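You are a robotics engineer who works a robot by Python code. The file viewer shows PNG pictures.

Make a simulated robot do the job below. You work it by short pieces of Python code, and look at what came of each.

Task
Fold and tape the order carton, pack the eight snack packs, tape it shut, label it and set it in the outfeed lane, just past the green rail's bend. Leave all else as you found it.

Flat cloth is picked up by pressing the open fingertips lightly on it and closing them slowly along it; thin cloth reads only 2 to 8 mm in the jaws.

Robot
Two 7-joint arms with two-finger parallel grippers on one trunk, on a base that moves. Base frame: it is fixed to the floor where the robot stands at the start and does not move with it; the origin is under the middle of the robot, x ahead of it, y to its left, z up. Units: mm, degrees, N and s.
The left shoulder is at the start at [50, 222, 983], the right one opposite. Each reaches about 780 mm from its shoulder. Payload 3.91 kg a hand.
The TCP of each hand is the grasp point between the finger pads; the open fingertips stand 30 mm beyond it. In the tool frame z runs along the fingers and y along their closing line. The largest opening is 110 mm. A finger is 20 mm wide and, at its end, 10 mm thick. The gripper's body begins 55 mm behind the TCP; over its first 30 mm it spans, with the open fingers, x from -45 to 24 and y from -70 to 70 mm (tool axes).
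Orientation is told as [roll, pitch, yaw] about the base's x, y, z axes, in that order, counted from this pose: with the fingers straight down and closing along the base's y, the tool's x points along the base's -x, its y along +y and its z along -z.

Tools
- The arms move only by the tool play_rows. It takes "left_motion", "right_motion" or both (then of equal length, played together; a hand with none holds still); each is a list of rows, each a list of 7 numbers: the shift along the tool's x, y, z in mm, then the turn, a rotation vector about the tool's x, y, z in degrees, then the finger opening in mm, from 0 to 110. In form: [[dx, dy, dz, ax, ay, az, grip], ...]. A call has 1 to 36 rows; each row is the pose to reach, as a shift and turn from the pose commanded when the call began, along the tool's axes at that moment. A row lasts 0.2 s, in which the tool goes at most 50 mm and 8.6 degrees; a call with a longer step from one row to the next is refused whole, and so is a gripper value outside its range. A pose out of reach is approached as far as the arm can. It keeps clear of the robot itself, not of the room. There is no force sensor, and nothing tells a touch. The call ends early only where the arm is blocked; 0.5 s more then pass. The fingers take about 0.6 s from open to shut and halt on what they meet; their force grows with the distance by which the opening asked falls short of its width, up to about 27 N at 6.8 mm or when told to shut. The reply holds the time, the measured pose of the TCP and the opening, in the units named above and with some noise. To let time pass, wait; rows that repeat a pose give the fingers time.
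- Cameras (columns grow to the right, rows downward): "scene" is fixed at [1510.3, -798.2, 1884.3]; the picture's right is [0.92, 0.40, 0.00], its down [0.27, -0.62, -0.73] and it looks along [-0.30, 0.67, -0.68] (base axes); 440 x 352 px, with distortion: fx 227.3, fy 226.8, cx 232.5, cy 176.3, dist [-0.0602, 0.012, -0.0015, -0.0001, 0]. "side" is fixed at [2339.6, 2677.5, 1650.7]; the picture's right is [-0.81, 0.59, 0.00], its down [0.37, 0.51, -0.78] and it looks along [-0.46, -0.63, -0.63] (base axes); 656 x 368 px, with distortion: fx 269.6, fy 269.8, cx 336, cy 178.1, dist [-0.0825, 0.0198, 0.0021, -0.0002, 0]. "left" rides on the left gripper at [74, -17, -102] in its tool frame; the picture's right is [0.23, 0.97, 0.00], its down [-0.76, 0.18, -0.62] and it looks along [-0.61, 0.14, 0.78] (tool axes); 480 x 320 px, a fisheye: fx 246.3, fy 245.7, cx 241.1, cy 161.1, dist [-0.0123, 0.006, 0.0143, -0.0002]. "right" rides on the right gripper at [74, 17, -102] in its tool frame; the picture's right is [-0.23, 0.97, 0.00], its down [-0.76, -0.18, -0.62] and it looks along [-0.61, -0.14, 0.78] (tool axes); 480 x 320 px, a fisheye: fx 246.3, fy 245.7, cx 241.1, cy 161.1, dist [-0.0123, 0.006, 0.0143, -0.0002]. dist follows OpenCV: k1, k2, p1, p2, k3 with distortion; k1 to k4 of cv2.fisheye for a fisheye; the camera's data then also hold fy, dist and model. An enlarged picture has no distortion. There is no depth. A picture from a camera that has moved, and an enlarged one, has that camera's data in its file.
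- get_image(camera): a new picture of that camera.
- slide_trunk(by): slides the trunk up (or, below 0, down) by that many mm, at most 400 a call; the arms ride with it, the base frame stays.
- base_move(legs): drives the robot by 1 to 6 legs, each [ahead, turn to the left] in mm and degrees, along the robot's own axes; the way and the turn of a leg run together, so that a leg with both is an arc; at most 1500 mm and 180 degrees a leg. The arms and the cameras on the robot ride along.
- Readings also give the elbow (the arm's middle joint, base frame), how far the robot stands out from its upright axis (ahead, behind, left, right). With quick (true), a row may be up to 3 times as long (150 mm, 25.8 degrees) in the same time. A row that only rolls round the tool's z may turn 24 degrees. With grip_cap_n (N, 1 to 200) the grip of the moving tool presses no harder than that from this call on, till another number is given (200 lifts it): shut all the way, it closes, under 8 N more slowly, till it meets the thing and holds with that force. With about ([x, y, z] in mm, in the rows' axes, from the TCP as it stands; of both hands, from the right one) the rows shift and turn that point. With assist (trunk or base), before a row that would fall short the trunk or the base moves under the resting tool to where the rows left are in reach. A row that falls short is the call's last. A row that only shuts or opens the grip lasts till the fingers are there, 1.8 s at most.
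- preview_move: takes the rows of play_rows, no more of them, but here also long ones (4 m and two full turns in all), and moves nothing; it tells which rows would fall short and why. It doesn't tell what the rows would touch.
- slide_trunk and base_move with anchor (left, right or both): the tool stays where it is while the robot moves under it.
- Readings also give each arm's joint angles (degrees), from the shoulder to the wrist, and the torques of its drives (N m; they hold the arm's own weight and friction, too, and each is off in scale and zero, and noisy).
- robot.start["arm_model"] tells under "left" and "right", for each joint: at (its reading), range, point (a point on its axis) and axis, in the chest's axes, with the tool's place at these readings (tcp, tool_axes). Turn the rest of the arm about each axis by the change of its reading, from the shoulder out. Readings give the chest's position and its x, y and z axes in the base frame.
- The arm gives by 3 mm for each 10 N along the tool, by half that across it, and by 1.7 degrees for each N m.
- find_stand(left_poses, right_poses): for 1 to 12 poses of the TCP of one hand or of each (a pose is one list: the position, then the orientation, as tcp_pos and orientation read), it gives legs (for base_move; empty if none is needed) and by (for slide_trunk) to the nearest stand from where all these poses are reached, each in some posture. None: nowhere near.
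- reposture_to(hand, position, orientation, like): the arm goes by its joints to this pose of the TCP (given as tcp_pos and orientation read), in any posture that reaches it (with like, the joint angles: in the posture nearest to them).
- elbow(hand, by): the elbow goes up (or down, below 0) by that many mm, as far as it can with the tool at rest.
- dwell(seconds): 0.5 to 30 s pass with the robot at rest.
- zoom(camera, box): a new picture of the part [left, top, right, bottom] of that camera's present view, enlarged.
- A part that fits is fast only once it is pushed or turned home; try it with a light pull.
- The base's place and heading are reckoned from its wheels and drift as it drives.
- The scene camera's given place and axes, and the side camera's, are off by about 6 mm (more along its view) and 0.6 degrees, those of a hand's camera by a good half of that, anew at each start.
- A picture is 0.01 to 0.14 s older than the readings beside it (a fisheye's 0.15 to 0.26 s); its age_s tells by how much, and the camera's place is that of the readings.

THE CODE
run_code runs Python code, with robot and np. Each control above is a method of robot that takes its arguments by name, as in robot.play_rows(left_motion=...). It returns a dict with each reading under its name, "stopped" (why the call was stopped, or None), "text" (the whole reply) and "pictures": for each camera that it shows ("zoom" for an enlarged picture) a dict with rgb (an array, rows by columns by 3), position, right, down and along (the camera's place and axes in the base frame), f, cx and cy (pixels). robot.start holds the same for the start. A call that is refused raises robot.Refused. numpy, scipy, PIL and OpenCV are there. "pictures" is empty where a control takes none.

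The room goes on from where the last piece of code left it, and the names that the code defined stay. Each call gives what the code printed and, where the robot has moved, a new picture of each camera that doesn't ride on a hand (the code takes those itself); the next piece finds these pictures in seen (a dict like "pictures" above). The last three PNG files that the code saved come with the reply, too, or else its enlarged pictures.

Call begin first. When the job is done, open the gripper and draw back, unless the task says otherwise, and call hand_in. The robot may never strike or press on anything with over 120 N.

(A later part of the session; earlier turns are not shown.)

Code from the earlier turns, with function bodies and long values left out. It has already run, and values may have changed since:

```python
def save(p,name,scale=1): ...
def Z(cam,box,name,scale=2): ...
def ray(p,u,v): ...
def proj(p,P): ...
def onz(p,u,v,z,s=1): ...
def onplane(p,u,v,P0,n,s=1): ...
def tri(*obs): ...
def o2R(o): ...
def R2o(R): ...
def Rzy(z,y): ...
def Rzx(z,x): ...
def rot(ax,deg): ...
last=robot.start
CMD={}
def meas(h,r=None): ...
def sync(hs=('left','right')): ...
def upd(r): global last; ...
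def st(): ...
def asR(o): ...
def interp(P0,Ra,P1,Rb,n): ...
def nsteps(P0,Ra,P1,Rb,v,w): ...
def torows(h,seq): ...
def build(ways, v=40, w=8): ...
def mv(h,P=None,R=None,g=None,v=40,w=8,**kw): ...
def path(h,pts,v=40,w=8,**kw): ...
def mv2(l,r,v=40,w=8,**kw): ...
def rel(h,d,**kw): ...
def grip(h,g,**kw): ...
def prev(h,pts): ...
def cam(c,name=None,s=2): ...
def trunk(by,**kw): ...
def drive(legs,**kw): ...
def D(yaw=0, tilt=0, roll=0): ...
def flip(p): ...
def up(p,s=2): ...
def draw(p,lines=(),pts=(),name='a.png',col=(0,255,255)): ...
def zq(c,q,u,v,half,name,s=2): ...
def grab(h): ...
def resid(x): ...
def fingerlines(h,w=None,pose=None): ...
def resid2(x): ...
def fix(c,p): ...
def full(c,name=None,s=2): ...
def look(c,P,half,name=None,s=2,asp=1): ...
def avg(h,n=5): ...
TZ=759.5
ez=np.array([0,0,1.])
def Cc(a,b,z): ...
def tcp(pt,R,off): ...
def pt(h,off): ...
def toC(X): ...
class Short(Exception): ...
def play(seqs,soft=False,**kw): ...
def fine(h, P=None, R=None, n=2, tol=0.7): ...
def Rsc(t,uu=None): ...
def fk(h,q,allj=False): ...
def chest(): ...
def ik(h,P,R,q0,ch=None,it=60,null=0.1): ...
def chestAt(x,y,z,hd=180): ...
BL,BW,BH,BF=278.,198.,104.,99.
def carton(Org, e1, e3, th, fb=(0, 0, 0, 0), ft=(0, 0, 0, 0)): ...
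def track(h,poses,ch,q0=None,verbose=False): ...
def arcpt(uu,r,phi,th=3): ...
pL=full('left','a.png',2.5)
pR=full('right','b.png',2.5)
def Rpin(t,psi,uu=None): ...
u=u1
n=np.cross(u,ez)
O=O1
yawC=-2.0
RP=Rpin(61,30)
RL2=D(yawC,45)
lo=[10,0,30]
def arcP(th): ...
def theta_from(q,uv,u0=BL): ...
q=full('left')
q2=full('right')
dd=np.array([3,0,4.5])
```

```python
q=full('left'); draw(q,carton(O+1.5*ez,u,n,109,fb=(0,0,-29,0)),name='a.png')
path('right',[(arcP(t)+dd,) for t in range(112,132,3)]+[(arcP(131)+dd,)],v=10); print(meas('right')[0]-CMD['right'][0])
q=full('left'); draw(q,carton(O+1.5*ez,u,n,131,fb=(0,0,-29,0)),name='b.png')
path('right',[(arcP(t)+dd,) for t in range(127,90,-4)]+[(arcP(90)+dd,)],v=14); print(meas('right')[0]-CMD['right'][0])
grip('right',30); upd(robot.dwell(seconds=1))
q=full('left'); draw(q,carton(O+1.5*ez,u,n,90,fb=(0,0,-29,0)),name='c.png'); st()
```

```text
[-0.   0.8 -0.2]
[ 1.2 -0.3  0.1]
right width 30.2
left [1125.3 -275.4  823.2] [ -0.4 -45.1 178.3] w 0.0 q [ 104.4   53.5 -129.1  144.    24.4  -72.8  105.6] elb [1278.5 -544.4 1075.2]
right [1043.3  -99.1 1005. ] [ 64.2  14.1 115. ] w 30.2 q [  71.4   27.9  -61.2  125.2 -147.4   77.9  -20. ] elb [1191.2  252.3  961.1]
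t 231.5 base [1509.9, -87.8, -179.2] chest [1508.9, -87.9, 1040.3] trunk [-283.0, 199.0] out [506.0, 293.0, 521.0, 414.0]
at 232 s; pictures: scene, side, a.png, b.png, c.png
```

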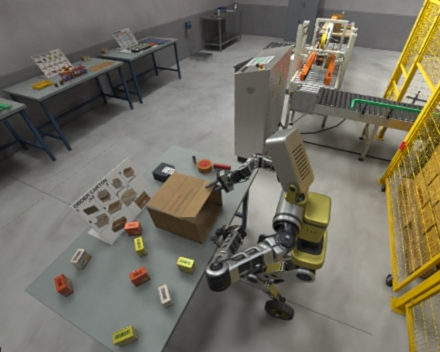

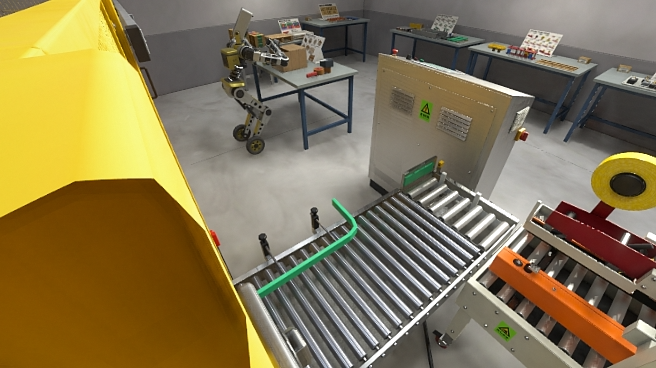

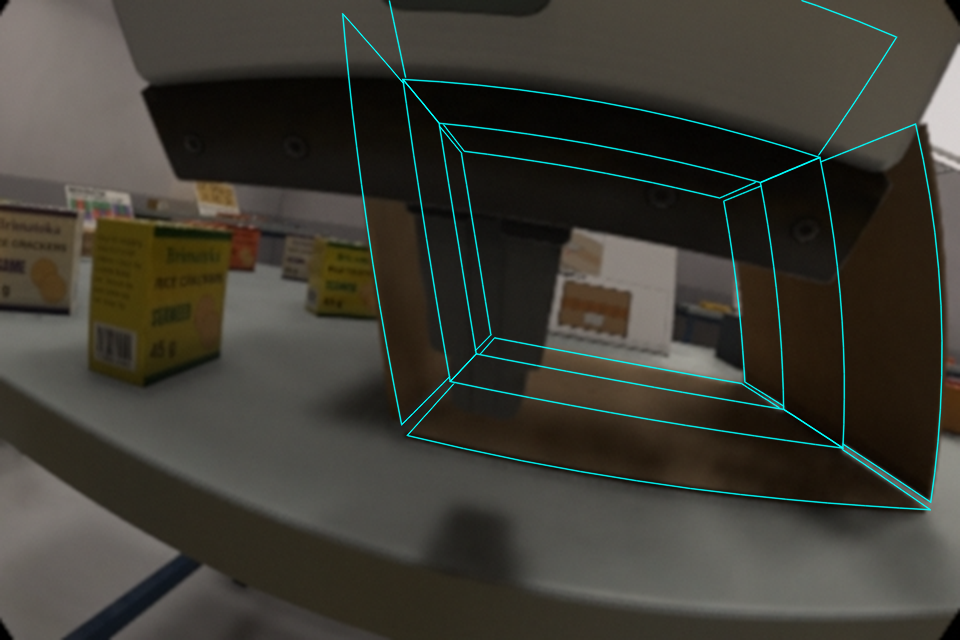

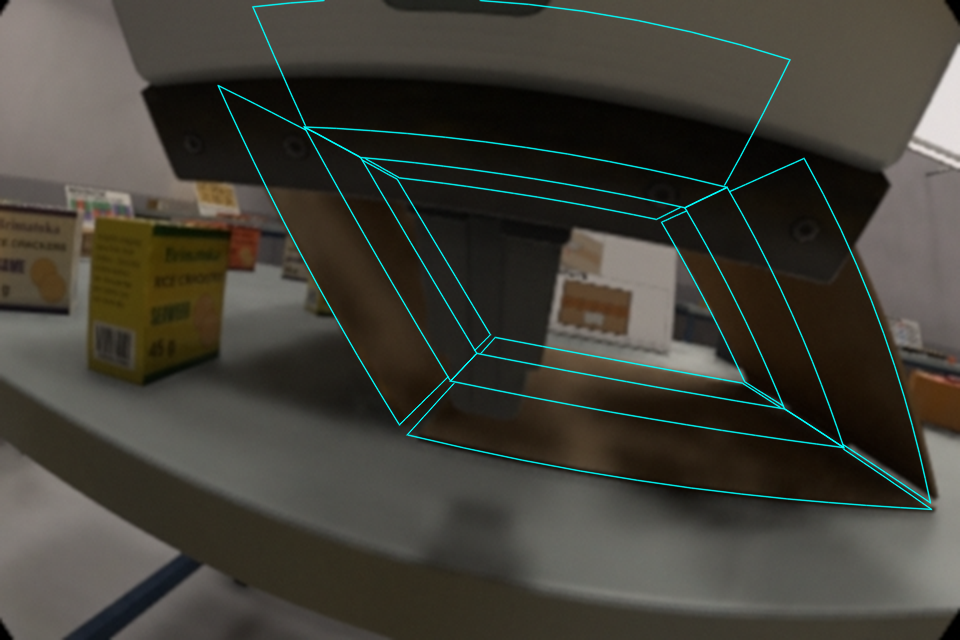

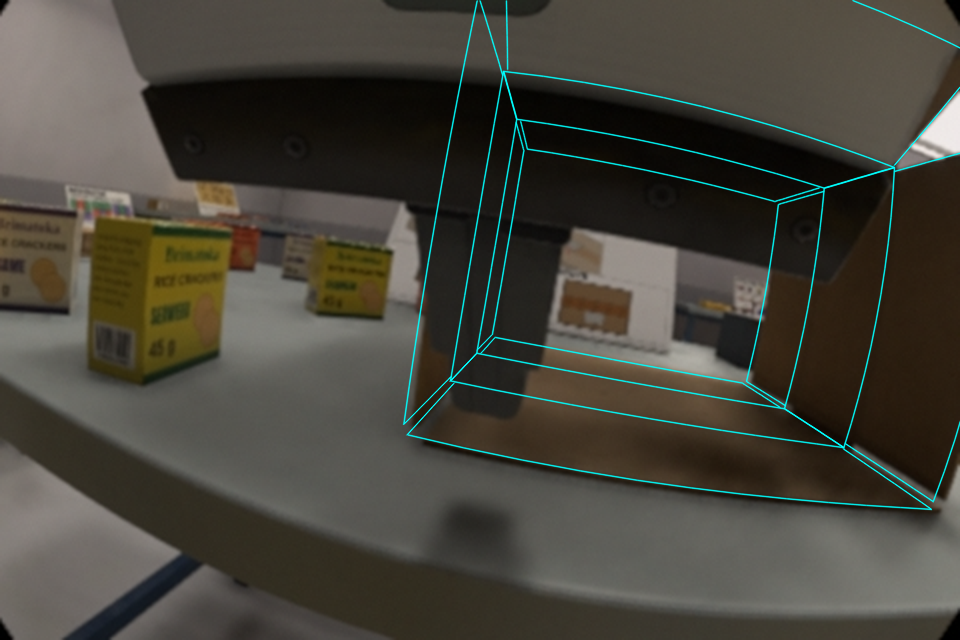

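```python
mv('right',CMD['right'][0]-RP[:,2]*55,v=15)
mv('right',[1110,60,1010],RP)
mv('right',[1120,80,930],D(0,50),40)
st()
def tipseq(t0,C0,C1,k=9):
    # C0 centre lying, C1 centre standing; returns seqs for both hands
    out={'left':[],'right':[]}
    for a in np.linspace(0,90,k):
        M=rot(u,-a); f=a/90; c=C0+(C1-C0)*f; c[2]=TZ+100*np.cos(np.radians(a))+155*np.sin(np.radians(a))+14
        for h,s in(('left',-1),('right',1)): out[h].append((c+M@(s*139*u+135*n),M@D(yawC,t0)))
    return out
print(rot(u,-90)@n)
C0=Cc(139,0,100); C1=np.array([985,-88,0.])
for t0 in(65,80):
  for bx in(1510,1570):
    for bz in (1040,1140,1230):
        sq=tipseq(t0,C0,C1,5); print(t0,bx,bz,[track(h,sq[h],chestAt(bx,-88,bz))[0] for h in sq])
```

```text
MSG: right hand out of reach, approached as far as the arm can: row 3 (row 3: joint 4 at its end (1 is at the shoulder); short by 18.0 mm and 0.0 degrees)
STOPPED: None
left [1126.9 -275.2  822.1] [ -0.4 -45.1 178.3] w 0.0 q [ 104.4   53.5 -129.1  144.    24.4  -72.8  105.6] elb [1275.3 -544.2 1076.1]
right [1099.     9.1 1017.8] [ 64.3  14.1 115.1] w 30.2 q [  65.5   53.   -47.5  143.8 -132.3   73.8  -22.4] elb [1274.   360.2  974.6]
t 233.7 base [1509.9, -87.8, -179.2] chest [1508.8, -88.1, 1040.3] trunk [-283.0, 199.0] out [447.0, 293.0, 522.0, 520.0]
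Traceback (most recent call last):
  File "code49", line 3, in <module>
    mv('right',[1110,60,1010],RP)
    ~~^^^^^^^^^^^^^^^^^^^^^^^^^^^
  File "code6", line 65, in mv
    def mv(h,P=None,R=None,g=None,v=40,w=8,**kw): return play(build([{h:(P,R,g)}],v,w),**kw)
                                                         ~~~~^^^^^^^^^^^^^^^^^^^^^^^^^^^^^^^
  File "code25", line 6, in play
    if not ok and not soft: st(); raise Short()
                                  ^^^^^^^^^^^^^
Short
at 234 s; pictures: scene, side
```

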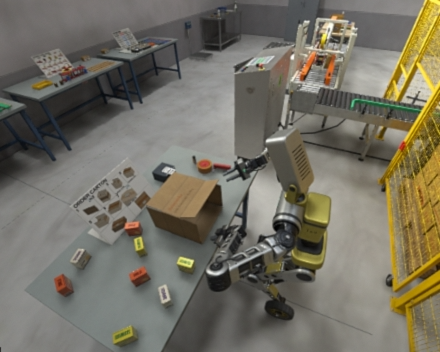

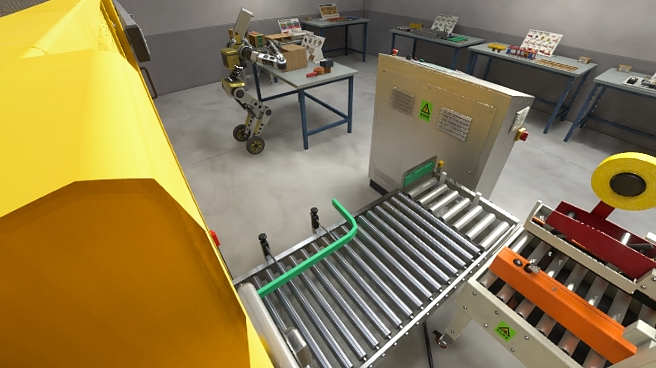

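```python
def tipseq(t0,C0,C1,k=9,lift=14):
    out={'left':[],'right':[]}
    for a in np.linspace(0,90,k):
        M=rot(u,-a); f=a/90; c=C0+(C1-C0)*f; c[2]=TZ+100*np.cos(np.radians(a))+155*np.sin(np.radians(a))+lift
        for h,s in(('left',-1),('right',1)): out[h].append((c+M@(s*139*u+135*n),M@D(yawC,t0)))
    return out
print(rot(u,-90)@n)
C0=Cc(139,0,100); C1=np.array([1010,-88,0.])
QN={'left':[105,45,-105,110,90,-80,60],'right':[105,45,-105,110,-90,80,-110]}
for t0 in(60,75):
  for bx in(1510,1560,1610):
    for bz in (1040,1140,1230):
        sq=tipseq(t0,C0,C1,5); print(t0,bx,bz,[track(h,sq[h],chestAt(bx,-88,bz),QN[h])[0] for h in sq])
```

```text
[-0.  0.  1.]
60 1510 1040 [array([106.2,   0. ]), array([82.3,  0. ])]
60 1510 1140 [array([8.6, 0. ]), array([0., 1.])]
60 1510 1230 [array([0. , 5.4]), array([2.5, 0. ])]
60 1560 1040 [array([88.2,  1.8]), array([86.7,  1.7])]
60 1560 1140 [array([61.1,  0. ]), array([66.6,  0. ])]
60 1560 1230 [array([21.6,  0. ]), array([18.2,  0. ])]
60 1610 1040 [array([110.1,   0. ]), array([105.2,   0. ])]
60 1610 1140 [array([82.,  0.]), array([73.2,  0. ])]
60 1610 1230 [array([74.8,  1.6]), array([64.8,  0. ])]
75 1510 1040 [array([0. , 1.1]), array([0. , 3.6])]
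75 1510 1140 [array([0. , 9.4]), array([0. , 0.3])]
75 1510 1230 [array([ 0. , 16.1]), array([38.1,  0. ])]
75 1560 1040 [array([53.3,  0. ]), array([49.9,  0. ])]
75 1560 1140 [array([0. , 5.6]), array([2., 0.])]
75 1560 1230 [array([ 0. , 13.3]), array([37.,  0.])]
75 1610 1040 [array([63.7,  1.6]), array([54.8,  1.2])]
75 1610 1140 [array([34.7,  0. ]), array([25.,  0.])]
75 1610 1230 [array([24.3,  0. ]), array([35.5,  0. ])]
at 234 s; pictures: none, as the robot has not moved
```

```python
for t0,bx,bz in((72,1520,1140),(72,1520,1080)):
    sq=tipseq(t0,C0,np.array([1030,-88,0.]),5)
    for h in sq: print(h); track(h,sq[h],chestAt(bx,-88,bz),QN[h],verbose=True)
```

```text
left
[  62.   59. -104.  120.  -24.  -63.  108.] 0.0 24 [1320. -554. 1057.]
[ 84.  61. -93. 132.  34. -72.  79.] 0.0 12 [1310. -561. 1122.]
[102.  51. -88. 118.  77. -85.  65.] 0.0 26 [1272. -529. 1182.]
[111.  37. -96.  92. 104. -94.  53.] 0.0 21 [1237. -474. 1230.]
[ 110.   20. -106.   63.  122. -105.   40.] 0.0 10 [1199. -395. 1231.]
right
[  98.    0. -144.  111. -164.   90.  -33.] 0.0 0 [1173.  124. 1165.]
[ 113.   23. -121.  126. -135.   76.  -63.] 0.0 18 [1208.  236. 1240.]
[ 119.   33. -106.  115.  -95.   76.  -96.] 0.0 29 [1238.  279. 1260.]
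[ 117.   31. -103.   93.  -71.   89. -118.] 0.0 26 [1231.  269. 1257.]
[ 112.   22. -108.   67.  -55.  103. -135.] 0.0 12 [1205.  229. 1238.]
left
[  72.   63. -104.  128.  -14.  -64.  101.] 0.0 16 [1325. -566. 1028.]
[ 95.  61. -91. 133.  47. -75.  76.] 0.0 11 [1310. -562. 1095.]
[112.  49. -89. 113.  87. -88.  62.] 0.0 27 [1276. -522. 1160.]
[121.  34. -99.  86. 111. -98.  50.] 0.0 17 [1247. -461. 1208.]
[ 117.   17. -109.   56.  127. -111.   37.] 0.0 4 [1208. -378. 1205.]
right
[ 105.    6. -137.  118. -160.   91.  -39.] 0.0 4 [1179.  151. 1145.]
[ 120.   26. -115.  126. -125.   76.  -70.] 0.0 18 [1228.  249. 1212.]
[ 125.   32. -103.  110.  -87.   81. -101.] 0.0 34 [1252.  277. 1225.]
[ 124.   28. -102.   86.  -65.   94. -122.] 0.0 21 [1242.  257. 1228.]
[ 119.   19. -111.   60.  -50.  108. -138.] 0.0 7 [1214.  213. 1212.]
at 234 s; pictures: none, as the robot has not moved
```

```python
mv('right',[1050,160,1080],RP)
mv('right',[1030,260,1080],D(0,30),40); st()
q,e,m,el=ik('right',[1030,260,1080],D(0,30),[105,45,-105,110,80,-80,70]); print(q,e,m,el)
r=upd(robot.reposture_to(hand='right',position=[1030,260,1080],orientation=list(R2o(D(0,30))),like=list(map(float,q)))); sync(['right']); print(r['stopped']); st()
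```

```text
left [1127.1 -274.9  821.7] [ -0.2 -45.  178.1] w 0.0 q [ 102.3   53.6 -128.5  143.5   23.   -73.1  105.5] elb [1277.5 -543.9 1071.8]
right [1031.   260.7 1079.4] [  -0.1  -30.  -179.9] w 39.9 q [  88.2   62.7  -47.3  100.6 -102.1  105.9 -148.7] elb [1302.7  389.5 1054. ]
t 238.2 base [1509.9, -87.8, -179.2] chest [1509.0, -88.2, 1045.3] trunk [-283.0, 199.0] out [497.0, 293.0, 521.0, 551.0]
[123.1  67.8 -92.4 100.1  90.9 -90.5  32.9] 2.8214462257950806e-13 24.521663210963155 [1342.4  399.9 1116. ]
None
left [1127.  -274.9  822.3] [ -0.3 -45.1 178.1] w 0.0 q [ 102.7   53.7 -128.4  143.6   23.4  -73.1  105.4] elb [1277.5 -543.9 1071.8]
right [1029.9  260.6 1078. ] [  0.1 -30.1 179.8] w 39.9 q [119.7  68.  -88.  100.3  89.8 -91.7  33.2] elb [1339.   400.7 1109.3]
t 243.4 base [1509.9, -87.8, -179.2] chest [1508.2, -86.7, 1043.9] trunk [-288.0, 195.0] out [498.0, 293.0, 522.0, 552.0]
at 243 s; pictures: scene, side
```

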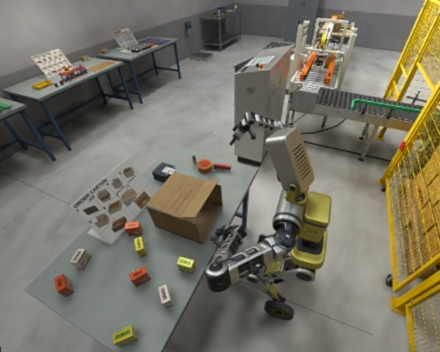

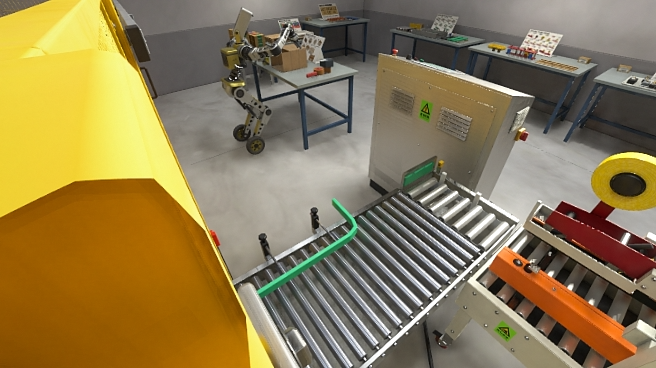

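```python
QN['right']=[105,45,-105,110,90,-80,60]
trunk(100)
R72=D(yawC,72)
mv('right',[1110,120,1000],D(yawC,55),50)
mv2((Cc(2,200,112),R72,50),(Cc(280,200,112),R72,50)); upd(robot.dwell(seconds=.5)); st()
mdl=carton(O+1.5*ez,u,n,90,fb=(0,0,-29,0))
pL=full('left'); draw(pL,mdl,name='a.png'); pR=full('right'); draw(pR,mdl,name='b.png')
```

```text
MSG: right hand out of reach, approached as far as the arm can: row 6 (row 6: joint 4 at its end (1 is at the shoulder); short by 20.0 mm and 2.0 degrees)
STOPPED: None
left [1125.6 -275.8  924.1] [ -0.3 -45.1 178.1] w 0.0 q [ 102.3   53.6 -128.7  143.5   22.8  -73.   105.6] elb [1278.4 -545.9 1175.6]
right [1093.1  151.7 1040.9] [ -0.2 -49.7 178.5] w 49.7 q [ 99.9  74.  -95.9 144.   46.3 -76.6  78.2] elb [1353.9  412.3 1159.4]
t 246.8 base [1509.9, -87.7, -179.2] chest [1508.2, -88.5, 1145.6] trunk [-388.0, 95.0] out [443.0, 293.0, 522.0, 561.0]
Traceback (most recent call last):
  File "code53", line 5, in <module>
    mv('right',[1110,120,1000],D(yawC,55),50)
    ~~^^^^^^^^^^^^^^^^^^^^^^^^^^^^^^^^^^^^^^^
  File "code6", line 65, in mv
    def mv(h,P=None,R=None,g=None,v=40,w=8,**kw): return play(build([{h:(P,R,g)}],v,w),**kw)
                                                         ~~~~^^^^^^^^^^^^^^^^^^^^^^^^^^^^^^^
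  File "code25", line 6, in play
    if not ok and not soft: st(); raise Short()
                                  ^^^^^^^^^^^^^
Short
at 247 s; pictures: scene, side
```

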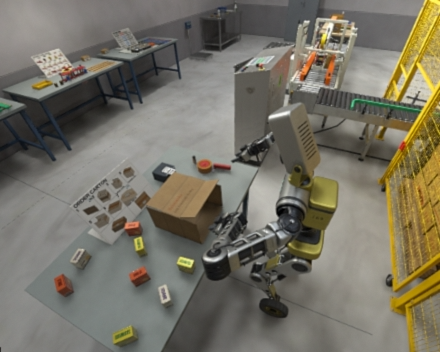

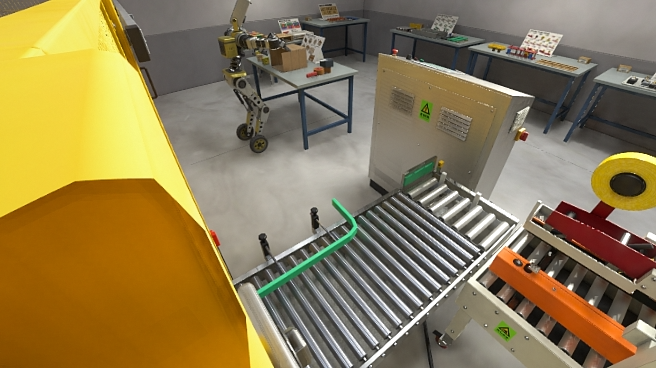

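```python
mv2((Cc(10,215,112),None,50),([1085,110,900],None,50))
mv2((Cc(2,200,112),R72,50),(Cc(280,200,112),R72,50)) if False else None
mv('right',Cc(330,205,112),D(yawC,60))
mv2((Cc(2,200,112),R72,50),(Cc(280,200,112),R72,50)); upd(robot.dwell(seconds=.5)); st()
mdl=carton(O+1.5*ez,u,n,90,fb=(0,0,-29,0))
pL=full('left'); draw(pL,mdl,name='a.png'); pR=full('right'); draw(pR,mdl,name='b.png')
```

```text
note: right off by [-3.2 -2.2  2. ]
left [1101.9 -309.3  874.3] [  1.  -71.9 177.1] w 50.2 q [  68.3   60.7 -121.6  131.3  -32.5  -75.6  113.8] elb [1319.6 -562.8 1076.2]
right [1109.9  -32.7  872. ] [  0.8 -71.9 177.7] w 49.7 q [  64.7   22.1 -116.2  121.8  -15.9 -106.3  112.2] elb [1203.4  226.  1016.8]
t 252.3 base [1509.9, -87.8, -179.2] chest [1509.1, -88.7, 1145.7] trunk [-388.0, 95.0] out [443.0, 293.0, 540.0, 382.0]
at 252 s; pictures: scene, side, a.png, b.png
```

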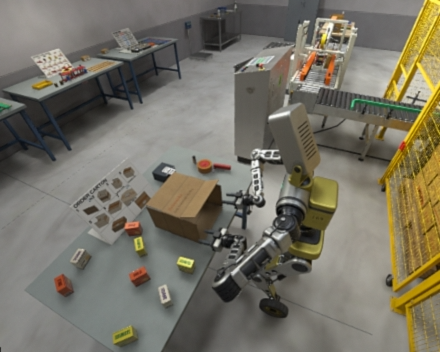

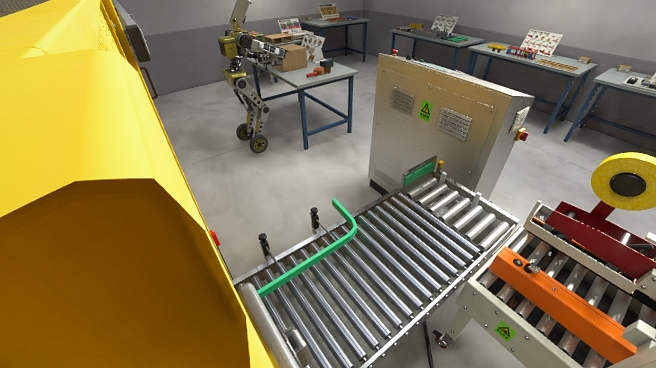

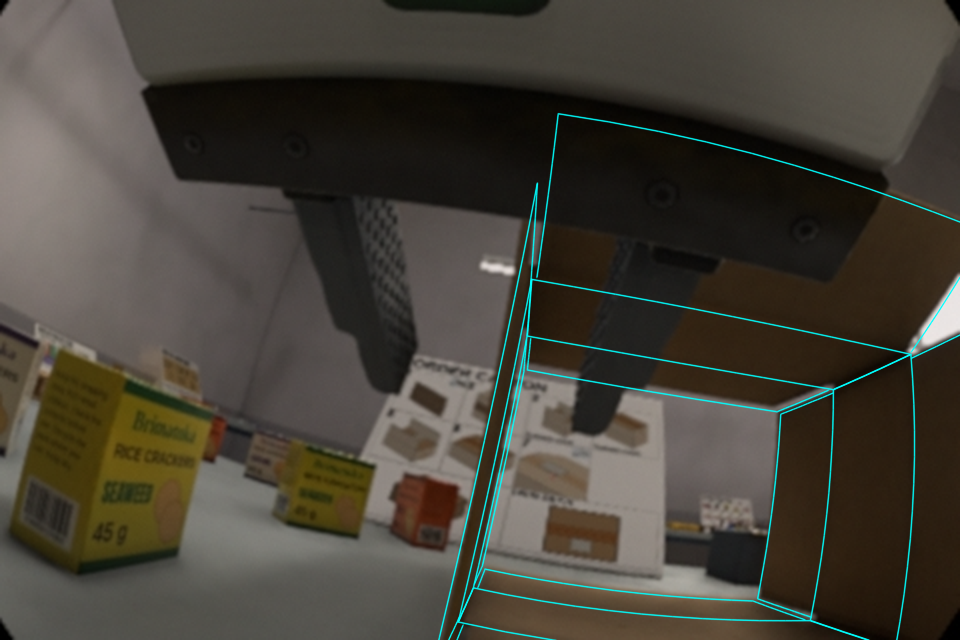

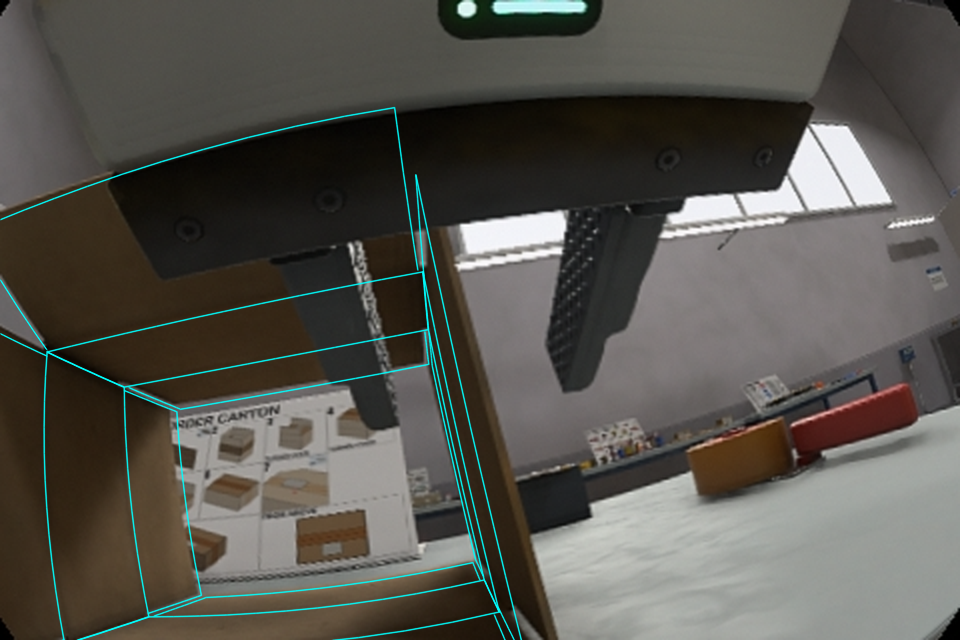

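```python
for nm,q,uvs in(('L',pL,[(523,225),(452,625)]),('R',pR,[(438,230),(550,630)])):
    print(nm,[toC(onplane(q,*uv,Cc(0,152,0),n)) for uv in uvs])
print(toC(tri((pL,912,353),(pR,423,268))[0]),toC(tri((pL,531,277),(pR,47,350))[0]))
```

```text
L [array([ -2.1, 152. , 174.4]), array([  3.3, 152. ,  27.7])]
R [array([282.1, 152. , 167.1]), array([288. , 152. ,  16.5])]
[278.6  53.5 200.3] [ -0.3  51.3 201. ]
at 252 s; pictures: none, as the robot has not moved
```

```python
mv2((Cc(0.6,165,104),R72,40),(Cc(284.7,165,104),R72,40),v=15)
mv2((Cc(0.6,140,102),),(Cc(284.7,140,102),),v=10); fine('left'); fine('right')
mv2((None,None,0),(None,None,0)); mv2((None,None,0),(None,None,0)); upd(robot.dwell(seconds=.5)); print(last['left_width'],last['right_width'])
C0=Cc(142.6,0,102)
H0={h:(CMD[h][0]-C0,CMD[h][1]) for h in CMD}
def both(c,M): return {h:(c+M@H0[h][0],M@H0[h][1]) for h in H0}
play(build([both(C0+[0,0,15],np.eye(3))],v=8)); st()
look('scene',Cc(140,50,100),50,'c.png',2,asp=1.25)
def tipway(C0,C1,angs,lift=14):
    ws=[]
    for a in angs:
        c=C0+(C1-C0)*min(1,a/80); c[2]=TZ+103*np.cos(np.radians(a))+156*np.sin(np.radians(a))+lift; ws.append(both(c,rot(u,-a)))
    return ws
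C1=np.array([1020,-88,0.]); ws=tipway(C0,C1,np.linspace(5,90,18))
sq=build(ws,v=25,w=5.1); print(len(sq['left']))
r=robot.preview_move(left_motion=torows('left',sq['left']),right_motion=torows('right',sq['right'])); print(r['text'])
```

```text
2.9 3.0
left [1040.1 -308.6  874.2] [  0.9 -71.7 177.5] w 2.9 q [  71.9   56.  -117.3  121.4  -24.6  -68.1  113.8] elb [1297.4 -548.4 1082.2]
right [1049.4  -25.6  876. ] [  0.4 -71.6 177.9] w 3.0 q [  68.7   24.6 -113.1  114.5  -11.4  -95.   111.8] elb [1198.9  234.9 1038. ]
t 260.2 base [1509.9, -87.8, -179.2] chest [1509.1, -89.4, 1145.9] trunk [-388.0, 95.0] out [504.0, 293.0, 527.0, 394.0]
20
every row is in reach
at 260 s; pictures: scene, side, c.png
```

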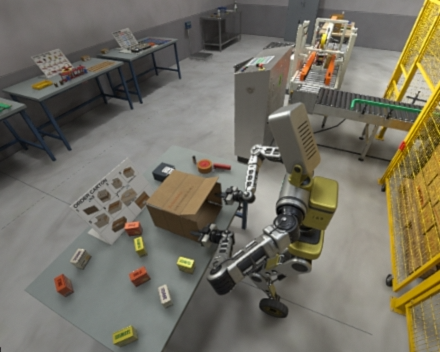

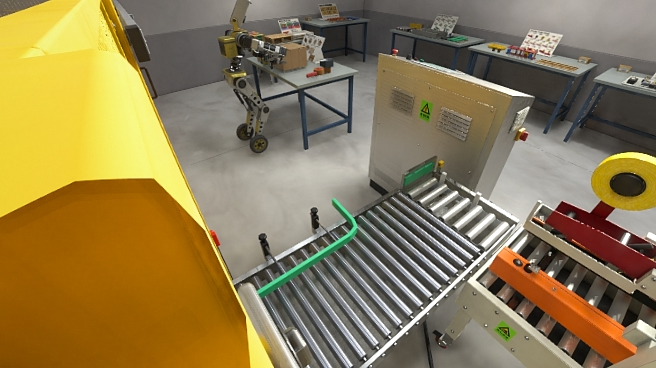

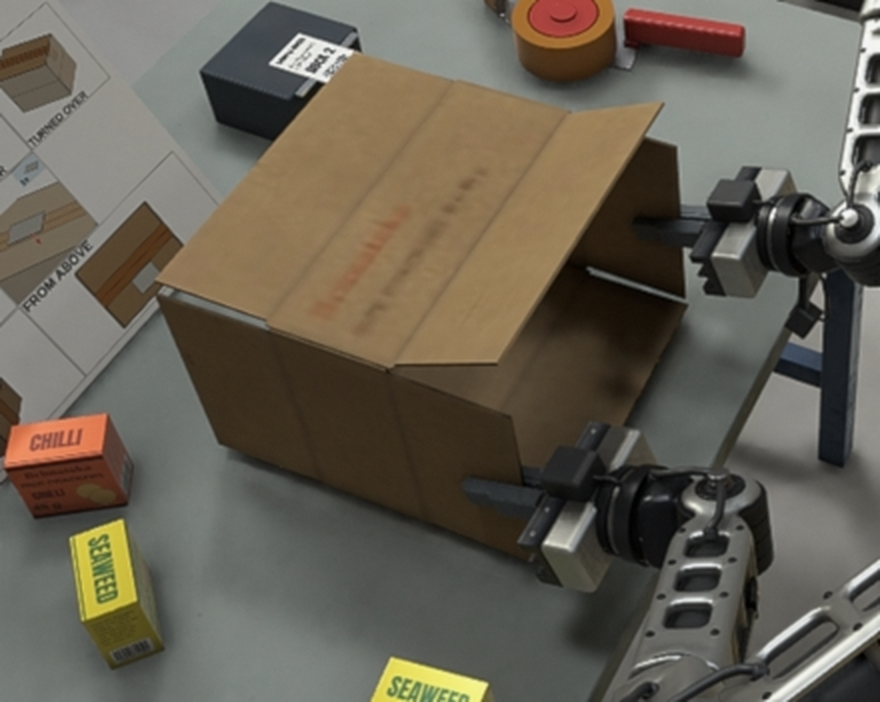

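```python
def prev2(sq):
    r=robot.preview_move(**{h+'_motion':torows(h,s) for h,s in sq.items()}); print(r['text']); return 'every row' in r['text']
for x in (995,1005,1020):
    C1=np.array([x,-88,0.]); ws=tipway(C0,C1,np.linspace(5,90,18)); sq=build(ws,v=25,w=5.1)
    if prev2(sq): break
play(sq); upd(robot.dwell(seconds=.5)); st()
look('side',[1000,-88,920],28,'b.png',1.5,asp=1.7); look('scene',[1000,-88,920],55,'c.png',2,asp=1.25)
```

```text
every row is in reach
left [ 994.2 -226.6 1069.4] [  0.3  18.1 178.2] w 2.9 q [ 104.6   15.6  -98.1   52.3  113.9 -110.3   36. ] elb [1179.2 -376.7 1218.2]
right [1000.1   54.4 1070.5] [  0.2  17.9 178.4] w 3.0 q [ 104.    21.3  -95.6   58.9  113.7 -109.7   42.8] elb [1176.6  219.8 1213. ]
t 265.9 base [1509.9, -87.8, -179.2] chest [1507.8, -88.5, 1148.8] trunk [-388.0, 95.0] out [632.0, 293.0, 350.0, 377.0]
at 266 s; pictures: scene, side, b.png, c.png
```

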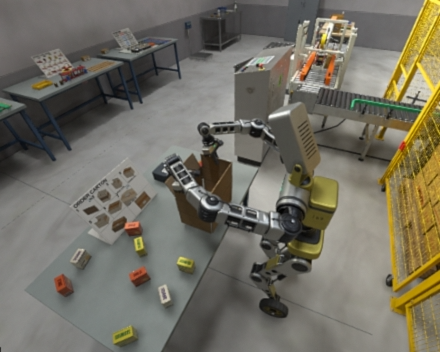

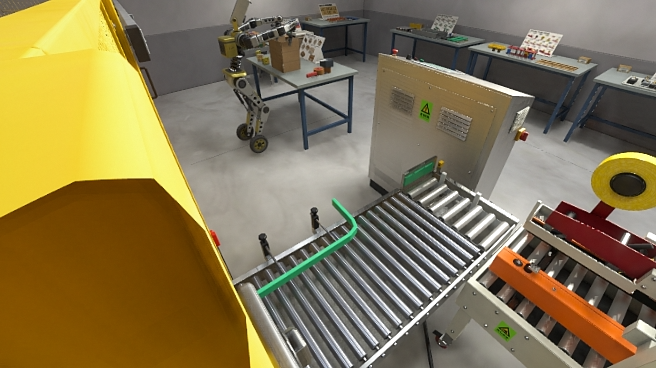

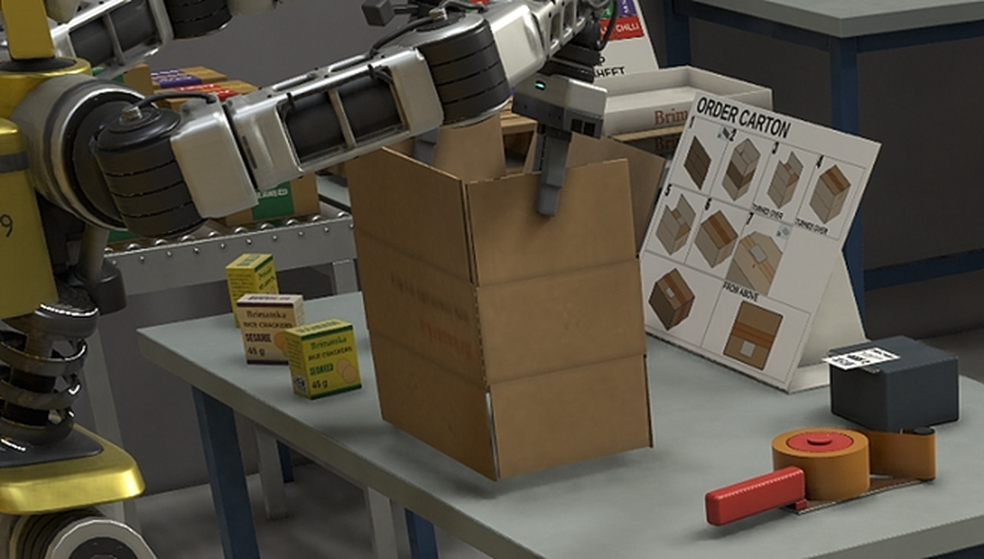

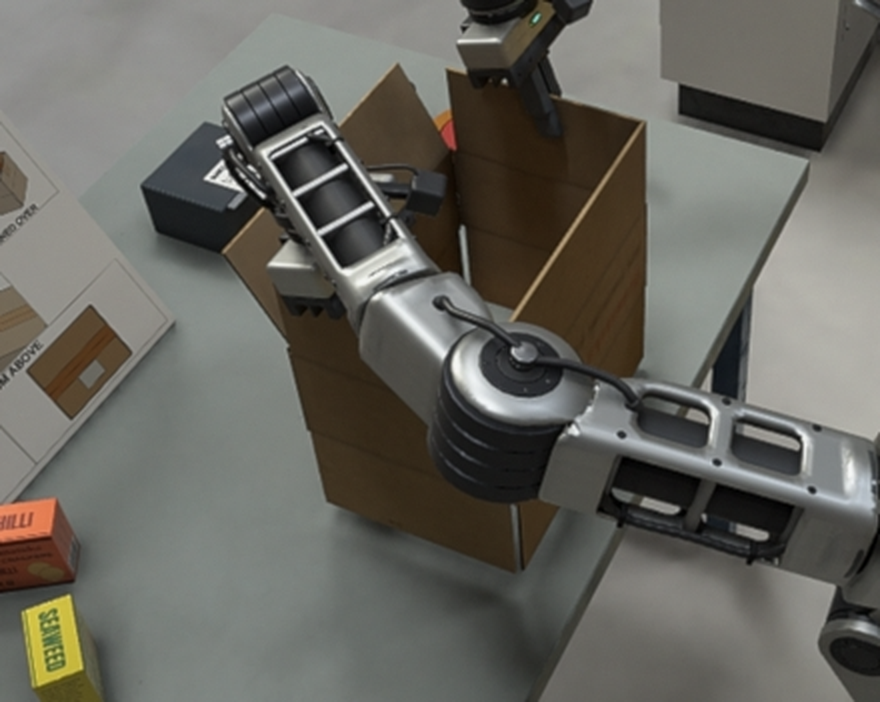

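```python
def rel2(d,**kw): return mv2((CMD['left'][0]+d,),(CMD['right'][0]+d,),**kw)
rel2(np.array([0,0,-11.]),v=6); print(meas('left')[0]-CMD['left'][0],meas('right')[0]-CMD['right'][0])
rel2(np.array([0,0,-3.5]),v=3); print(meas('left')[0]-CMD['left'][0],meas('right')[0]-CMD['right'][0])
mv2((None,None,30),(None,None,30)); upd(robot.dwell(seconds=.7))
rel2(np.array([0,0,55.]),v=15)
mv2(([1040,-250,1150],D(0,-8),110),([1040,70,1150],D(0,-8),110)); upd(robot.dwell(seconds=.7)); st()
BL,BW,BH,BF=284.,203.,104.,99.
Bc=np.array([997,-87,TZ+154.5]); 
def boxm(Bc,e1,fb=(0,0,0,0),ft=(0,0,0,0),e3=ez,th=90):
    e2=np.cross(e3,e1); return carton(Bc-e1*BL/2-(e2*np.sin(np.radians(th))+e1*np.cos(np.radians(th)))*BW/2,e1,e3,th,fb,ft)
mdl=boxm(Bc,u,fb=(0,0,-29,0))
pL=full('left'); draw(pL,mdl,name='a.png'); pR=full('right'); draw(pR,mdl,name='b.png')
```

```text
[ 1.7 -0.3  1.3] [-1.3 -0.6  1.5]
[ 2.1 -1.5  0.2] [-1.9 -0.8 -1.4]
left [1042.9 -248.4 1152.1] [  0.3   8.  179.9] w 109.8 q [ 121.2   27.6 -102.5   74.2  121.5 -105.7   46.1] elb [1229.5 -435.  1283. ]
right [1039.2   68.  1150. ] [   0.2    8.1 -180. ] w 109.3 q [ 119.    29.6  -99.1   75.   119.1 -107.2   48.2] elb [1216.   263.9 1272.8]
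t 271.7 base [1509.9, -87.8, -179.2] chest [1508.1, -87.1, 1146.2] trunk [-388.0, 95.0] out [548.0, 293.0, 412.0, 420.0]
at 272 s; pictures: scene, side, a.png, b.png
```

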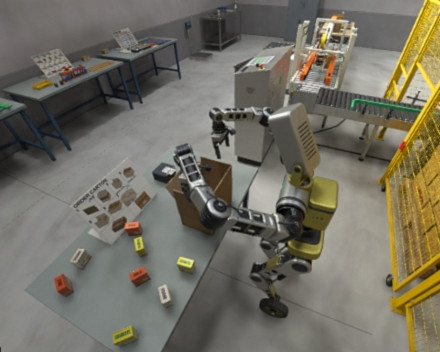

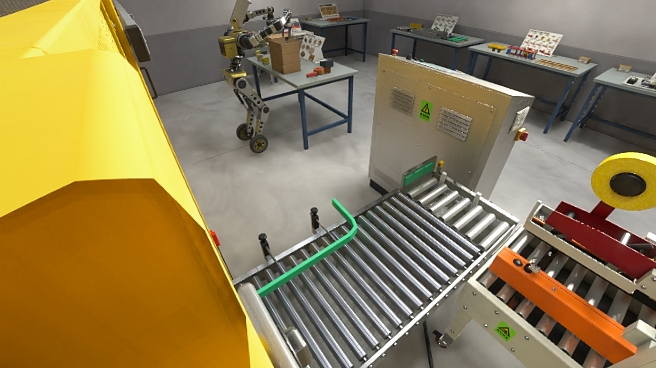

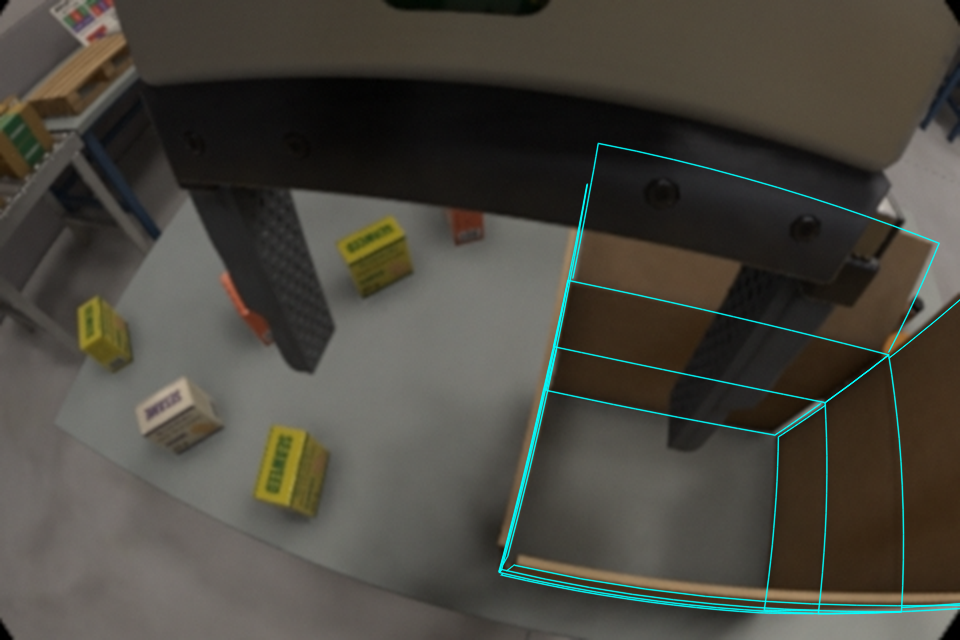

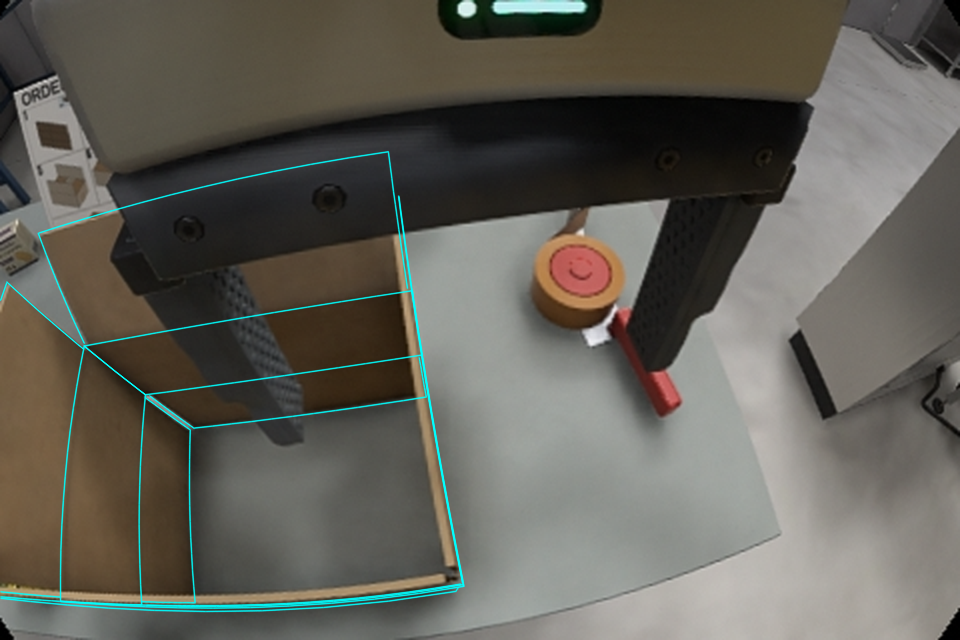

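```python
a=onz(pL,518,560,TZ+309); b=onz(pR,445,579,TZ+309); print('near major',a,b,np.degrees(np.arctan2(b[0]-a[0],b[1]-a[1])))
for q,uv1,uv2 in((pL,(573,232),(502,543)),(pR,(399,238),(452,565))):
    c=onz(q,*uv1,TZ+305.5); d=onz(q,*uv2,TZ+305.5); print(c,d,np.degrees(np.arctan2(c[1]-d[1],d[0]-c[0])))
```

```text
near major [1091.5 -228.2 1068.5] [1098.    45.6 1068.5] 1.3547823491736795
[ 931.8 -229.6 1065. ] [1086.  -235.3 1065. ] 2.151819953640442
[ 934.3   54.8 1065. ] [1093.1   49.3 1065. ] 1.997366788613559
at 272 s; pictures: none, as the robot has not moved
```

```python
Bc=np.array([993,-90,TZ+154.5])
def lean(e,s,deg,tilt=0,yaw=0):
    # natural hand, fingers leaning toward -s*e
    R=D(yaw,tilt); ax=np.cross(-ez,-s*np.array(e)); return rot(ax,deg)@R
TIP=np.array([[x,y,30.] for x in(-10,10) for y in(-11.5,11.5)])
def foldpose(hinge,inn,phi,r,R,tip=TIP):
    a=np.radians(phi); d=np.cos(a)*ez+np.sin(a)*inn; out=np.sin(a)*ez-np.cos(a)*inn   # out = outer normal
    cs=tip@R.T; sup=-(cs@out).min(); c=R@np.array([0,0,30.])
    P=hinge+r*d-c                      # tip centre on the flap plane
    return P+out*(1.5+sup+c@out)
RFl={'left':lean(u,-1,20,0,yawC),'right':lean(u,1,20,0,yawC)}; print(RFl['left'][:,2],RFl['right'][:,2])
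SG={'left':-1,'right':1}
def minorway(phi,r=72,dx=-20,zt=TZ+206.5):
    w={}
    for h,s in SG.items():
        hg=Bc+s*142*u+dx*n; hg[2]=zt; w[h]=(foldpose(hg,-s*u,phi,r,RFl[h]),RFl[h],0)
    return w
w0=minorway(0); 
mv2(*[(w0[h][0]+SG[h]*u*25+[0,0,70],RFl[h],0) for h in('left','right')])
mv2(*[(w0[h][0]+SG[h]*u*12,) for h in('left','right')],v=20)
play(build([minorway(p) for p in range(0,61,6)],v=10)); st()
look('side',[1000,-88,950],28,'b.png',1.5,asp=1.7); look('scene',[1000,-88,950],55,'c.png',2,asp=1.25); full('right','a.png')
```

```text
[ 0.   0.3 -0.9] [-0.  -0.3 -0.9]
left [ 969.7 -181.7 1035.7] [-19.4   0.  178.2] w 0.0 q [103.3  25.7 -99.8  70.2 117.4 -77.8  39.4] elb [1189.8 -424.  1211.7]
right [ 975.3    3.3 1034.2] [ 19.6   0.1 178.4] w 0.1 q [101.8  29.7 -96.7  75.2 113.8 -77.5  46.2] elb [1189.5  260.9 1201.1]
t 276.7 base [1509.9, -87.8, -179.2] chest [1509.4, -87.4, 1148.8] trunk [-388.0, 95.0] out [590.0, 293.0, 402.0, 419.0]
at 277 s; pictures: scene, side, b.png, c.png, a.png
```

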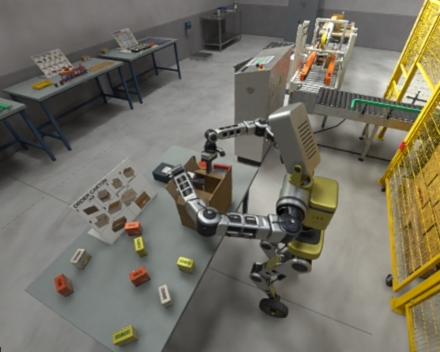

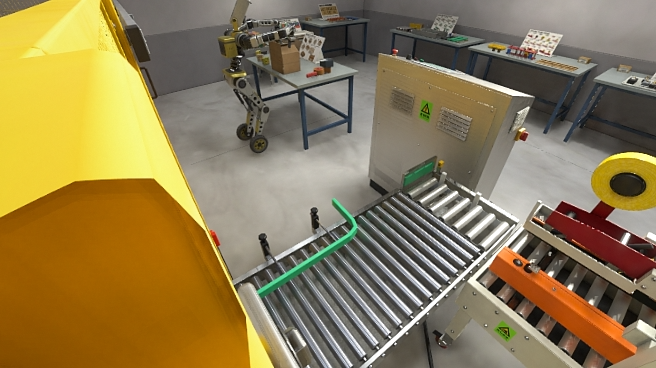

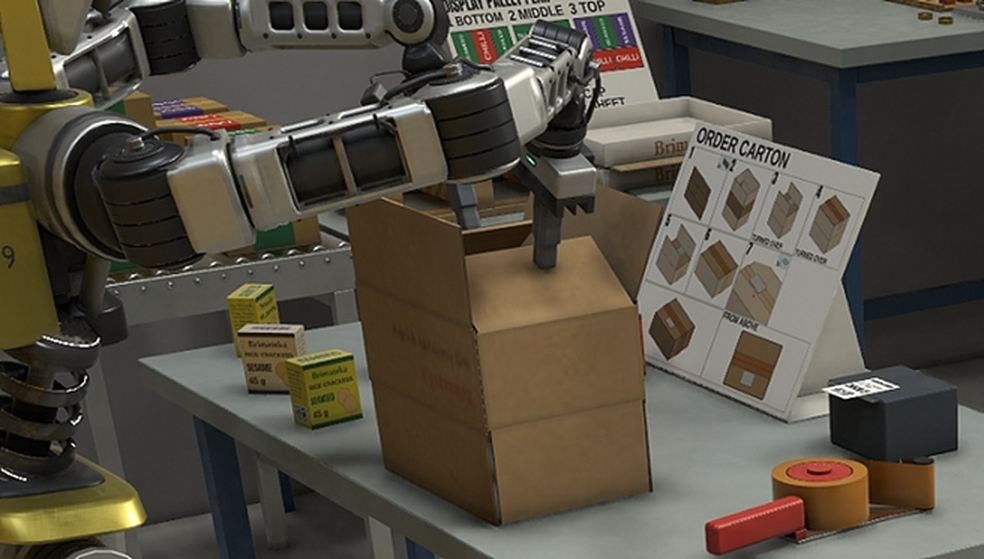

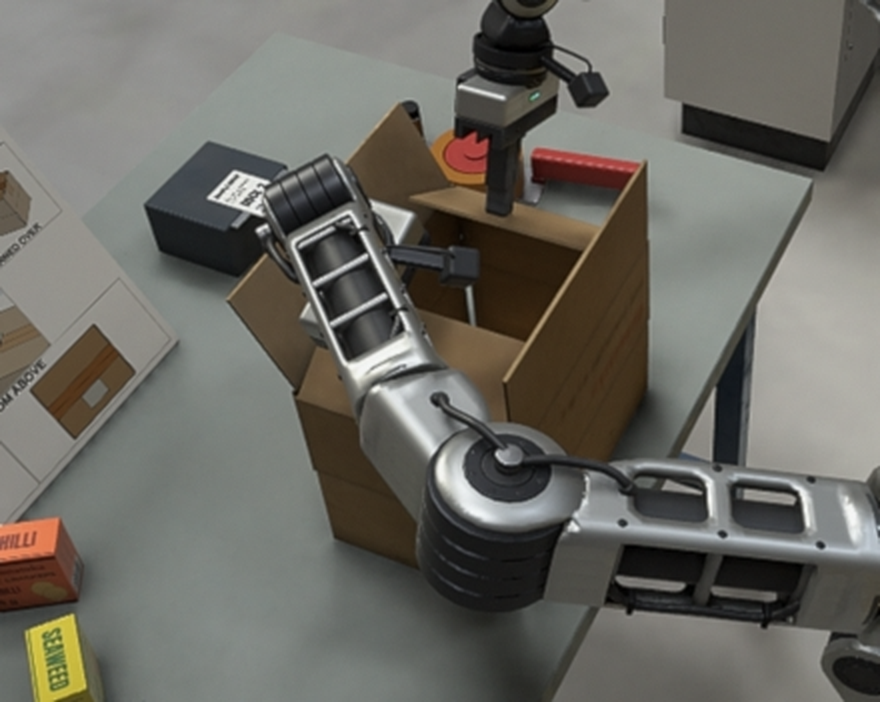

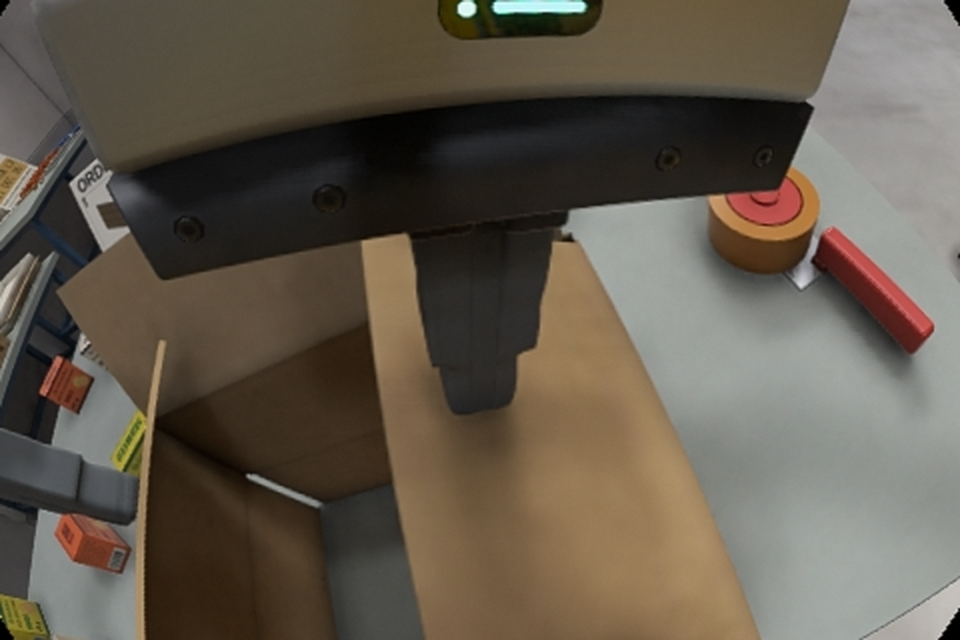

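```python
def lag(): return {h:np.round(meas(h)[0]-CMD[h][0],1) for h in CMD}
play(build([minorway(p) for p in range(66,91,6)],v=10)); print(90,lag())
for p in (96,102,108,114,121):
    play(build([minorway(p)],v=5)); l=lag(); print(p,l)
    if max(l['left'][2],l['right'][2])>4: break
full('right','a.png')
play(build([minorway(p) for p in (110,100,90,80,70)],v=10)); rel2(np.array([0,0,25.]),v=10); upd(robot.dwell(seconds=1))
look('side',[1000,-88,950],28,'b.png',1.5,asp=1.7); pR=full('right','c.png')
```

```text
note: left off by [ 1.4 -0.4  4.4]
90 {'left': array([ 1.4, -0.4,  4.4]), 'right': array([-1. , -0.1,  3.6])}
96 {'left': array([1.2, 1.4, 2.9]), 'right': array([-0.3,  0.6,  1.9])}
note: left off by [1.1 1.8 3.6]
102 {'left': array([1.1, 1.8, 3.6]), 'right': array([-0.8, -1.4,  3.2])}
note: left off by [0.  0.1 4.1]
note: right off by [-3.1  0.1  2.6]
108 {'left': array([0. , 0.1, 4.1]), 'right': array([-3.1,  0.1,  2.6])}
at 285 s; pictures: scene, side, a.png, b.png, c.png
```

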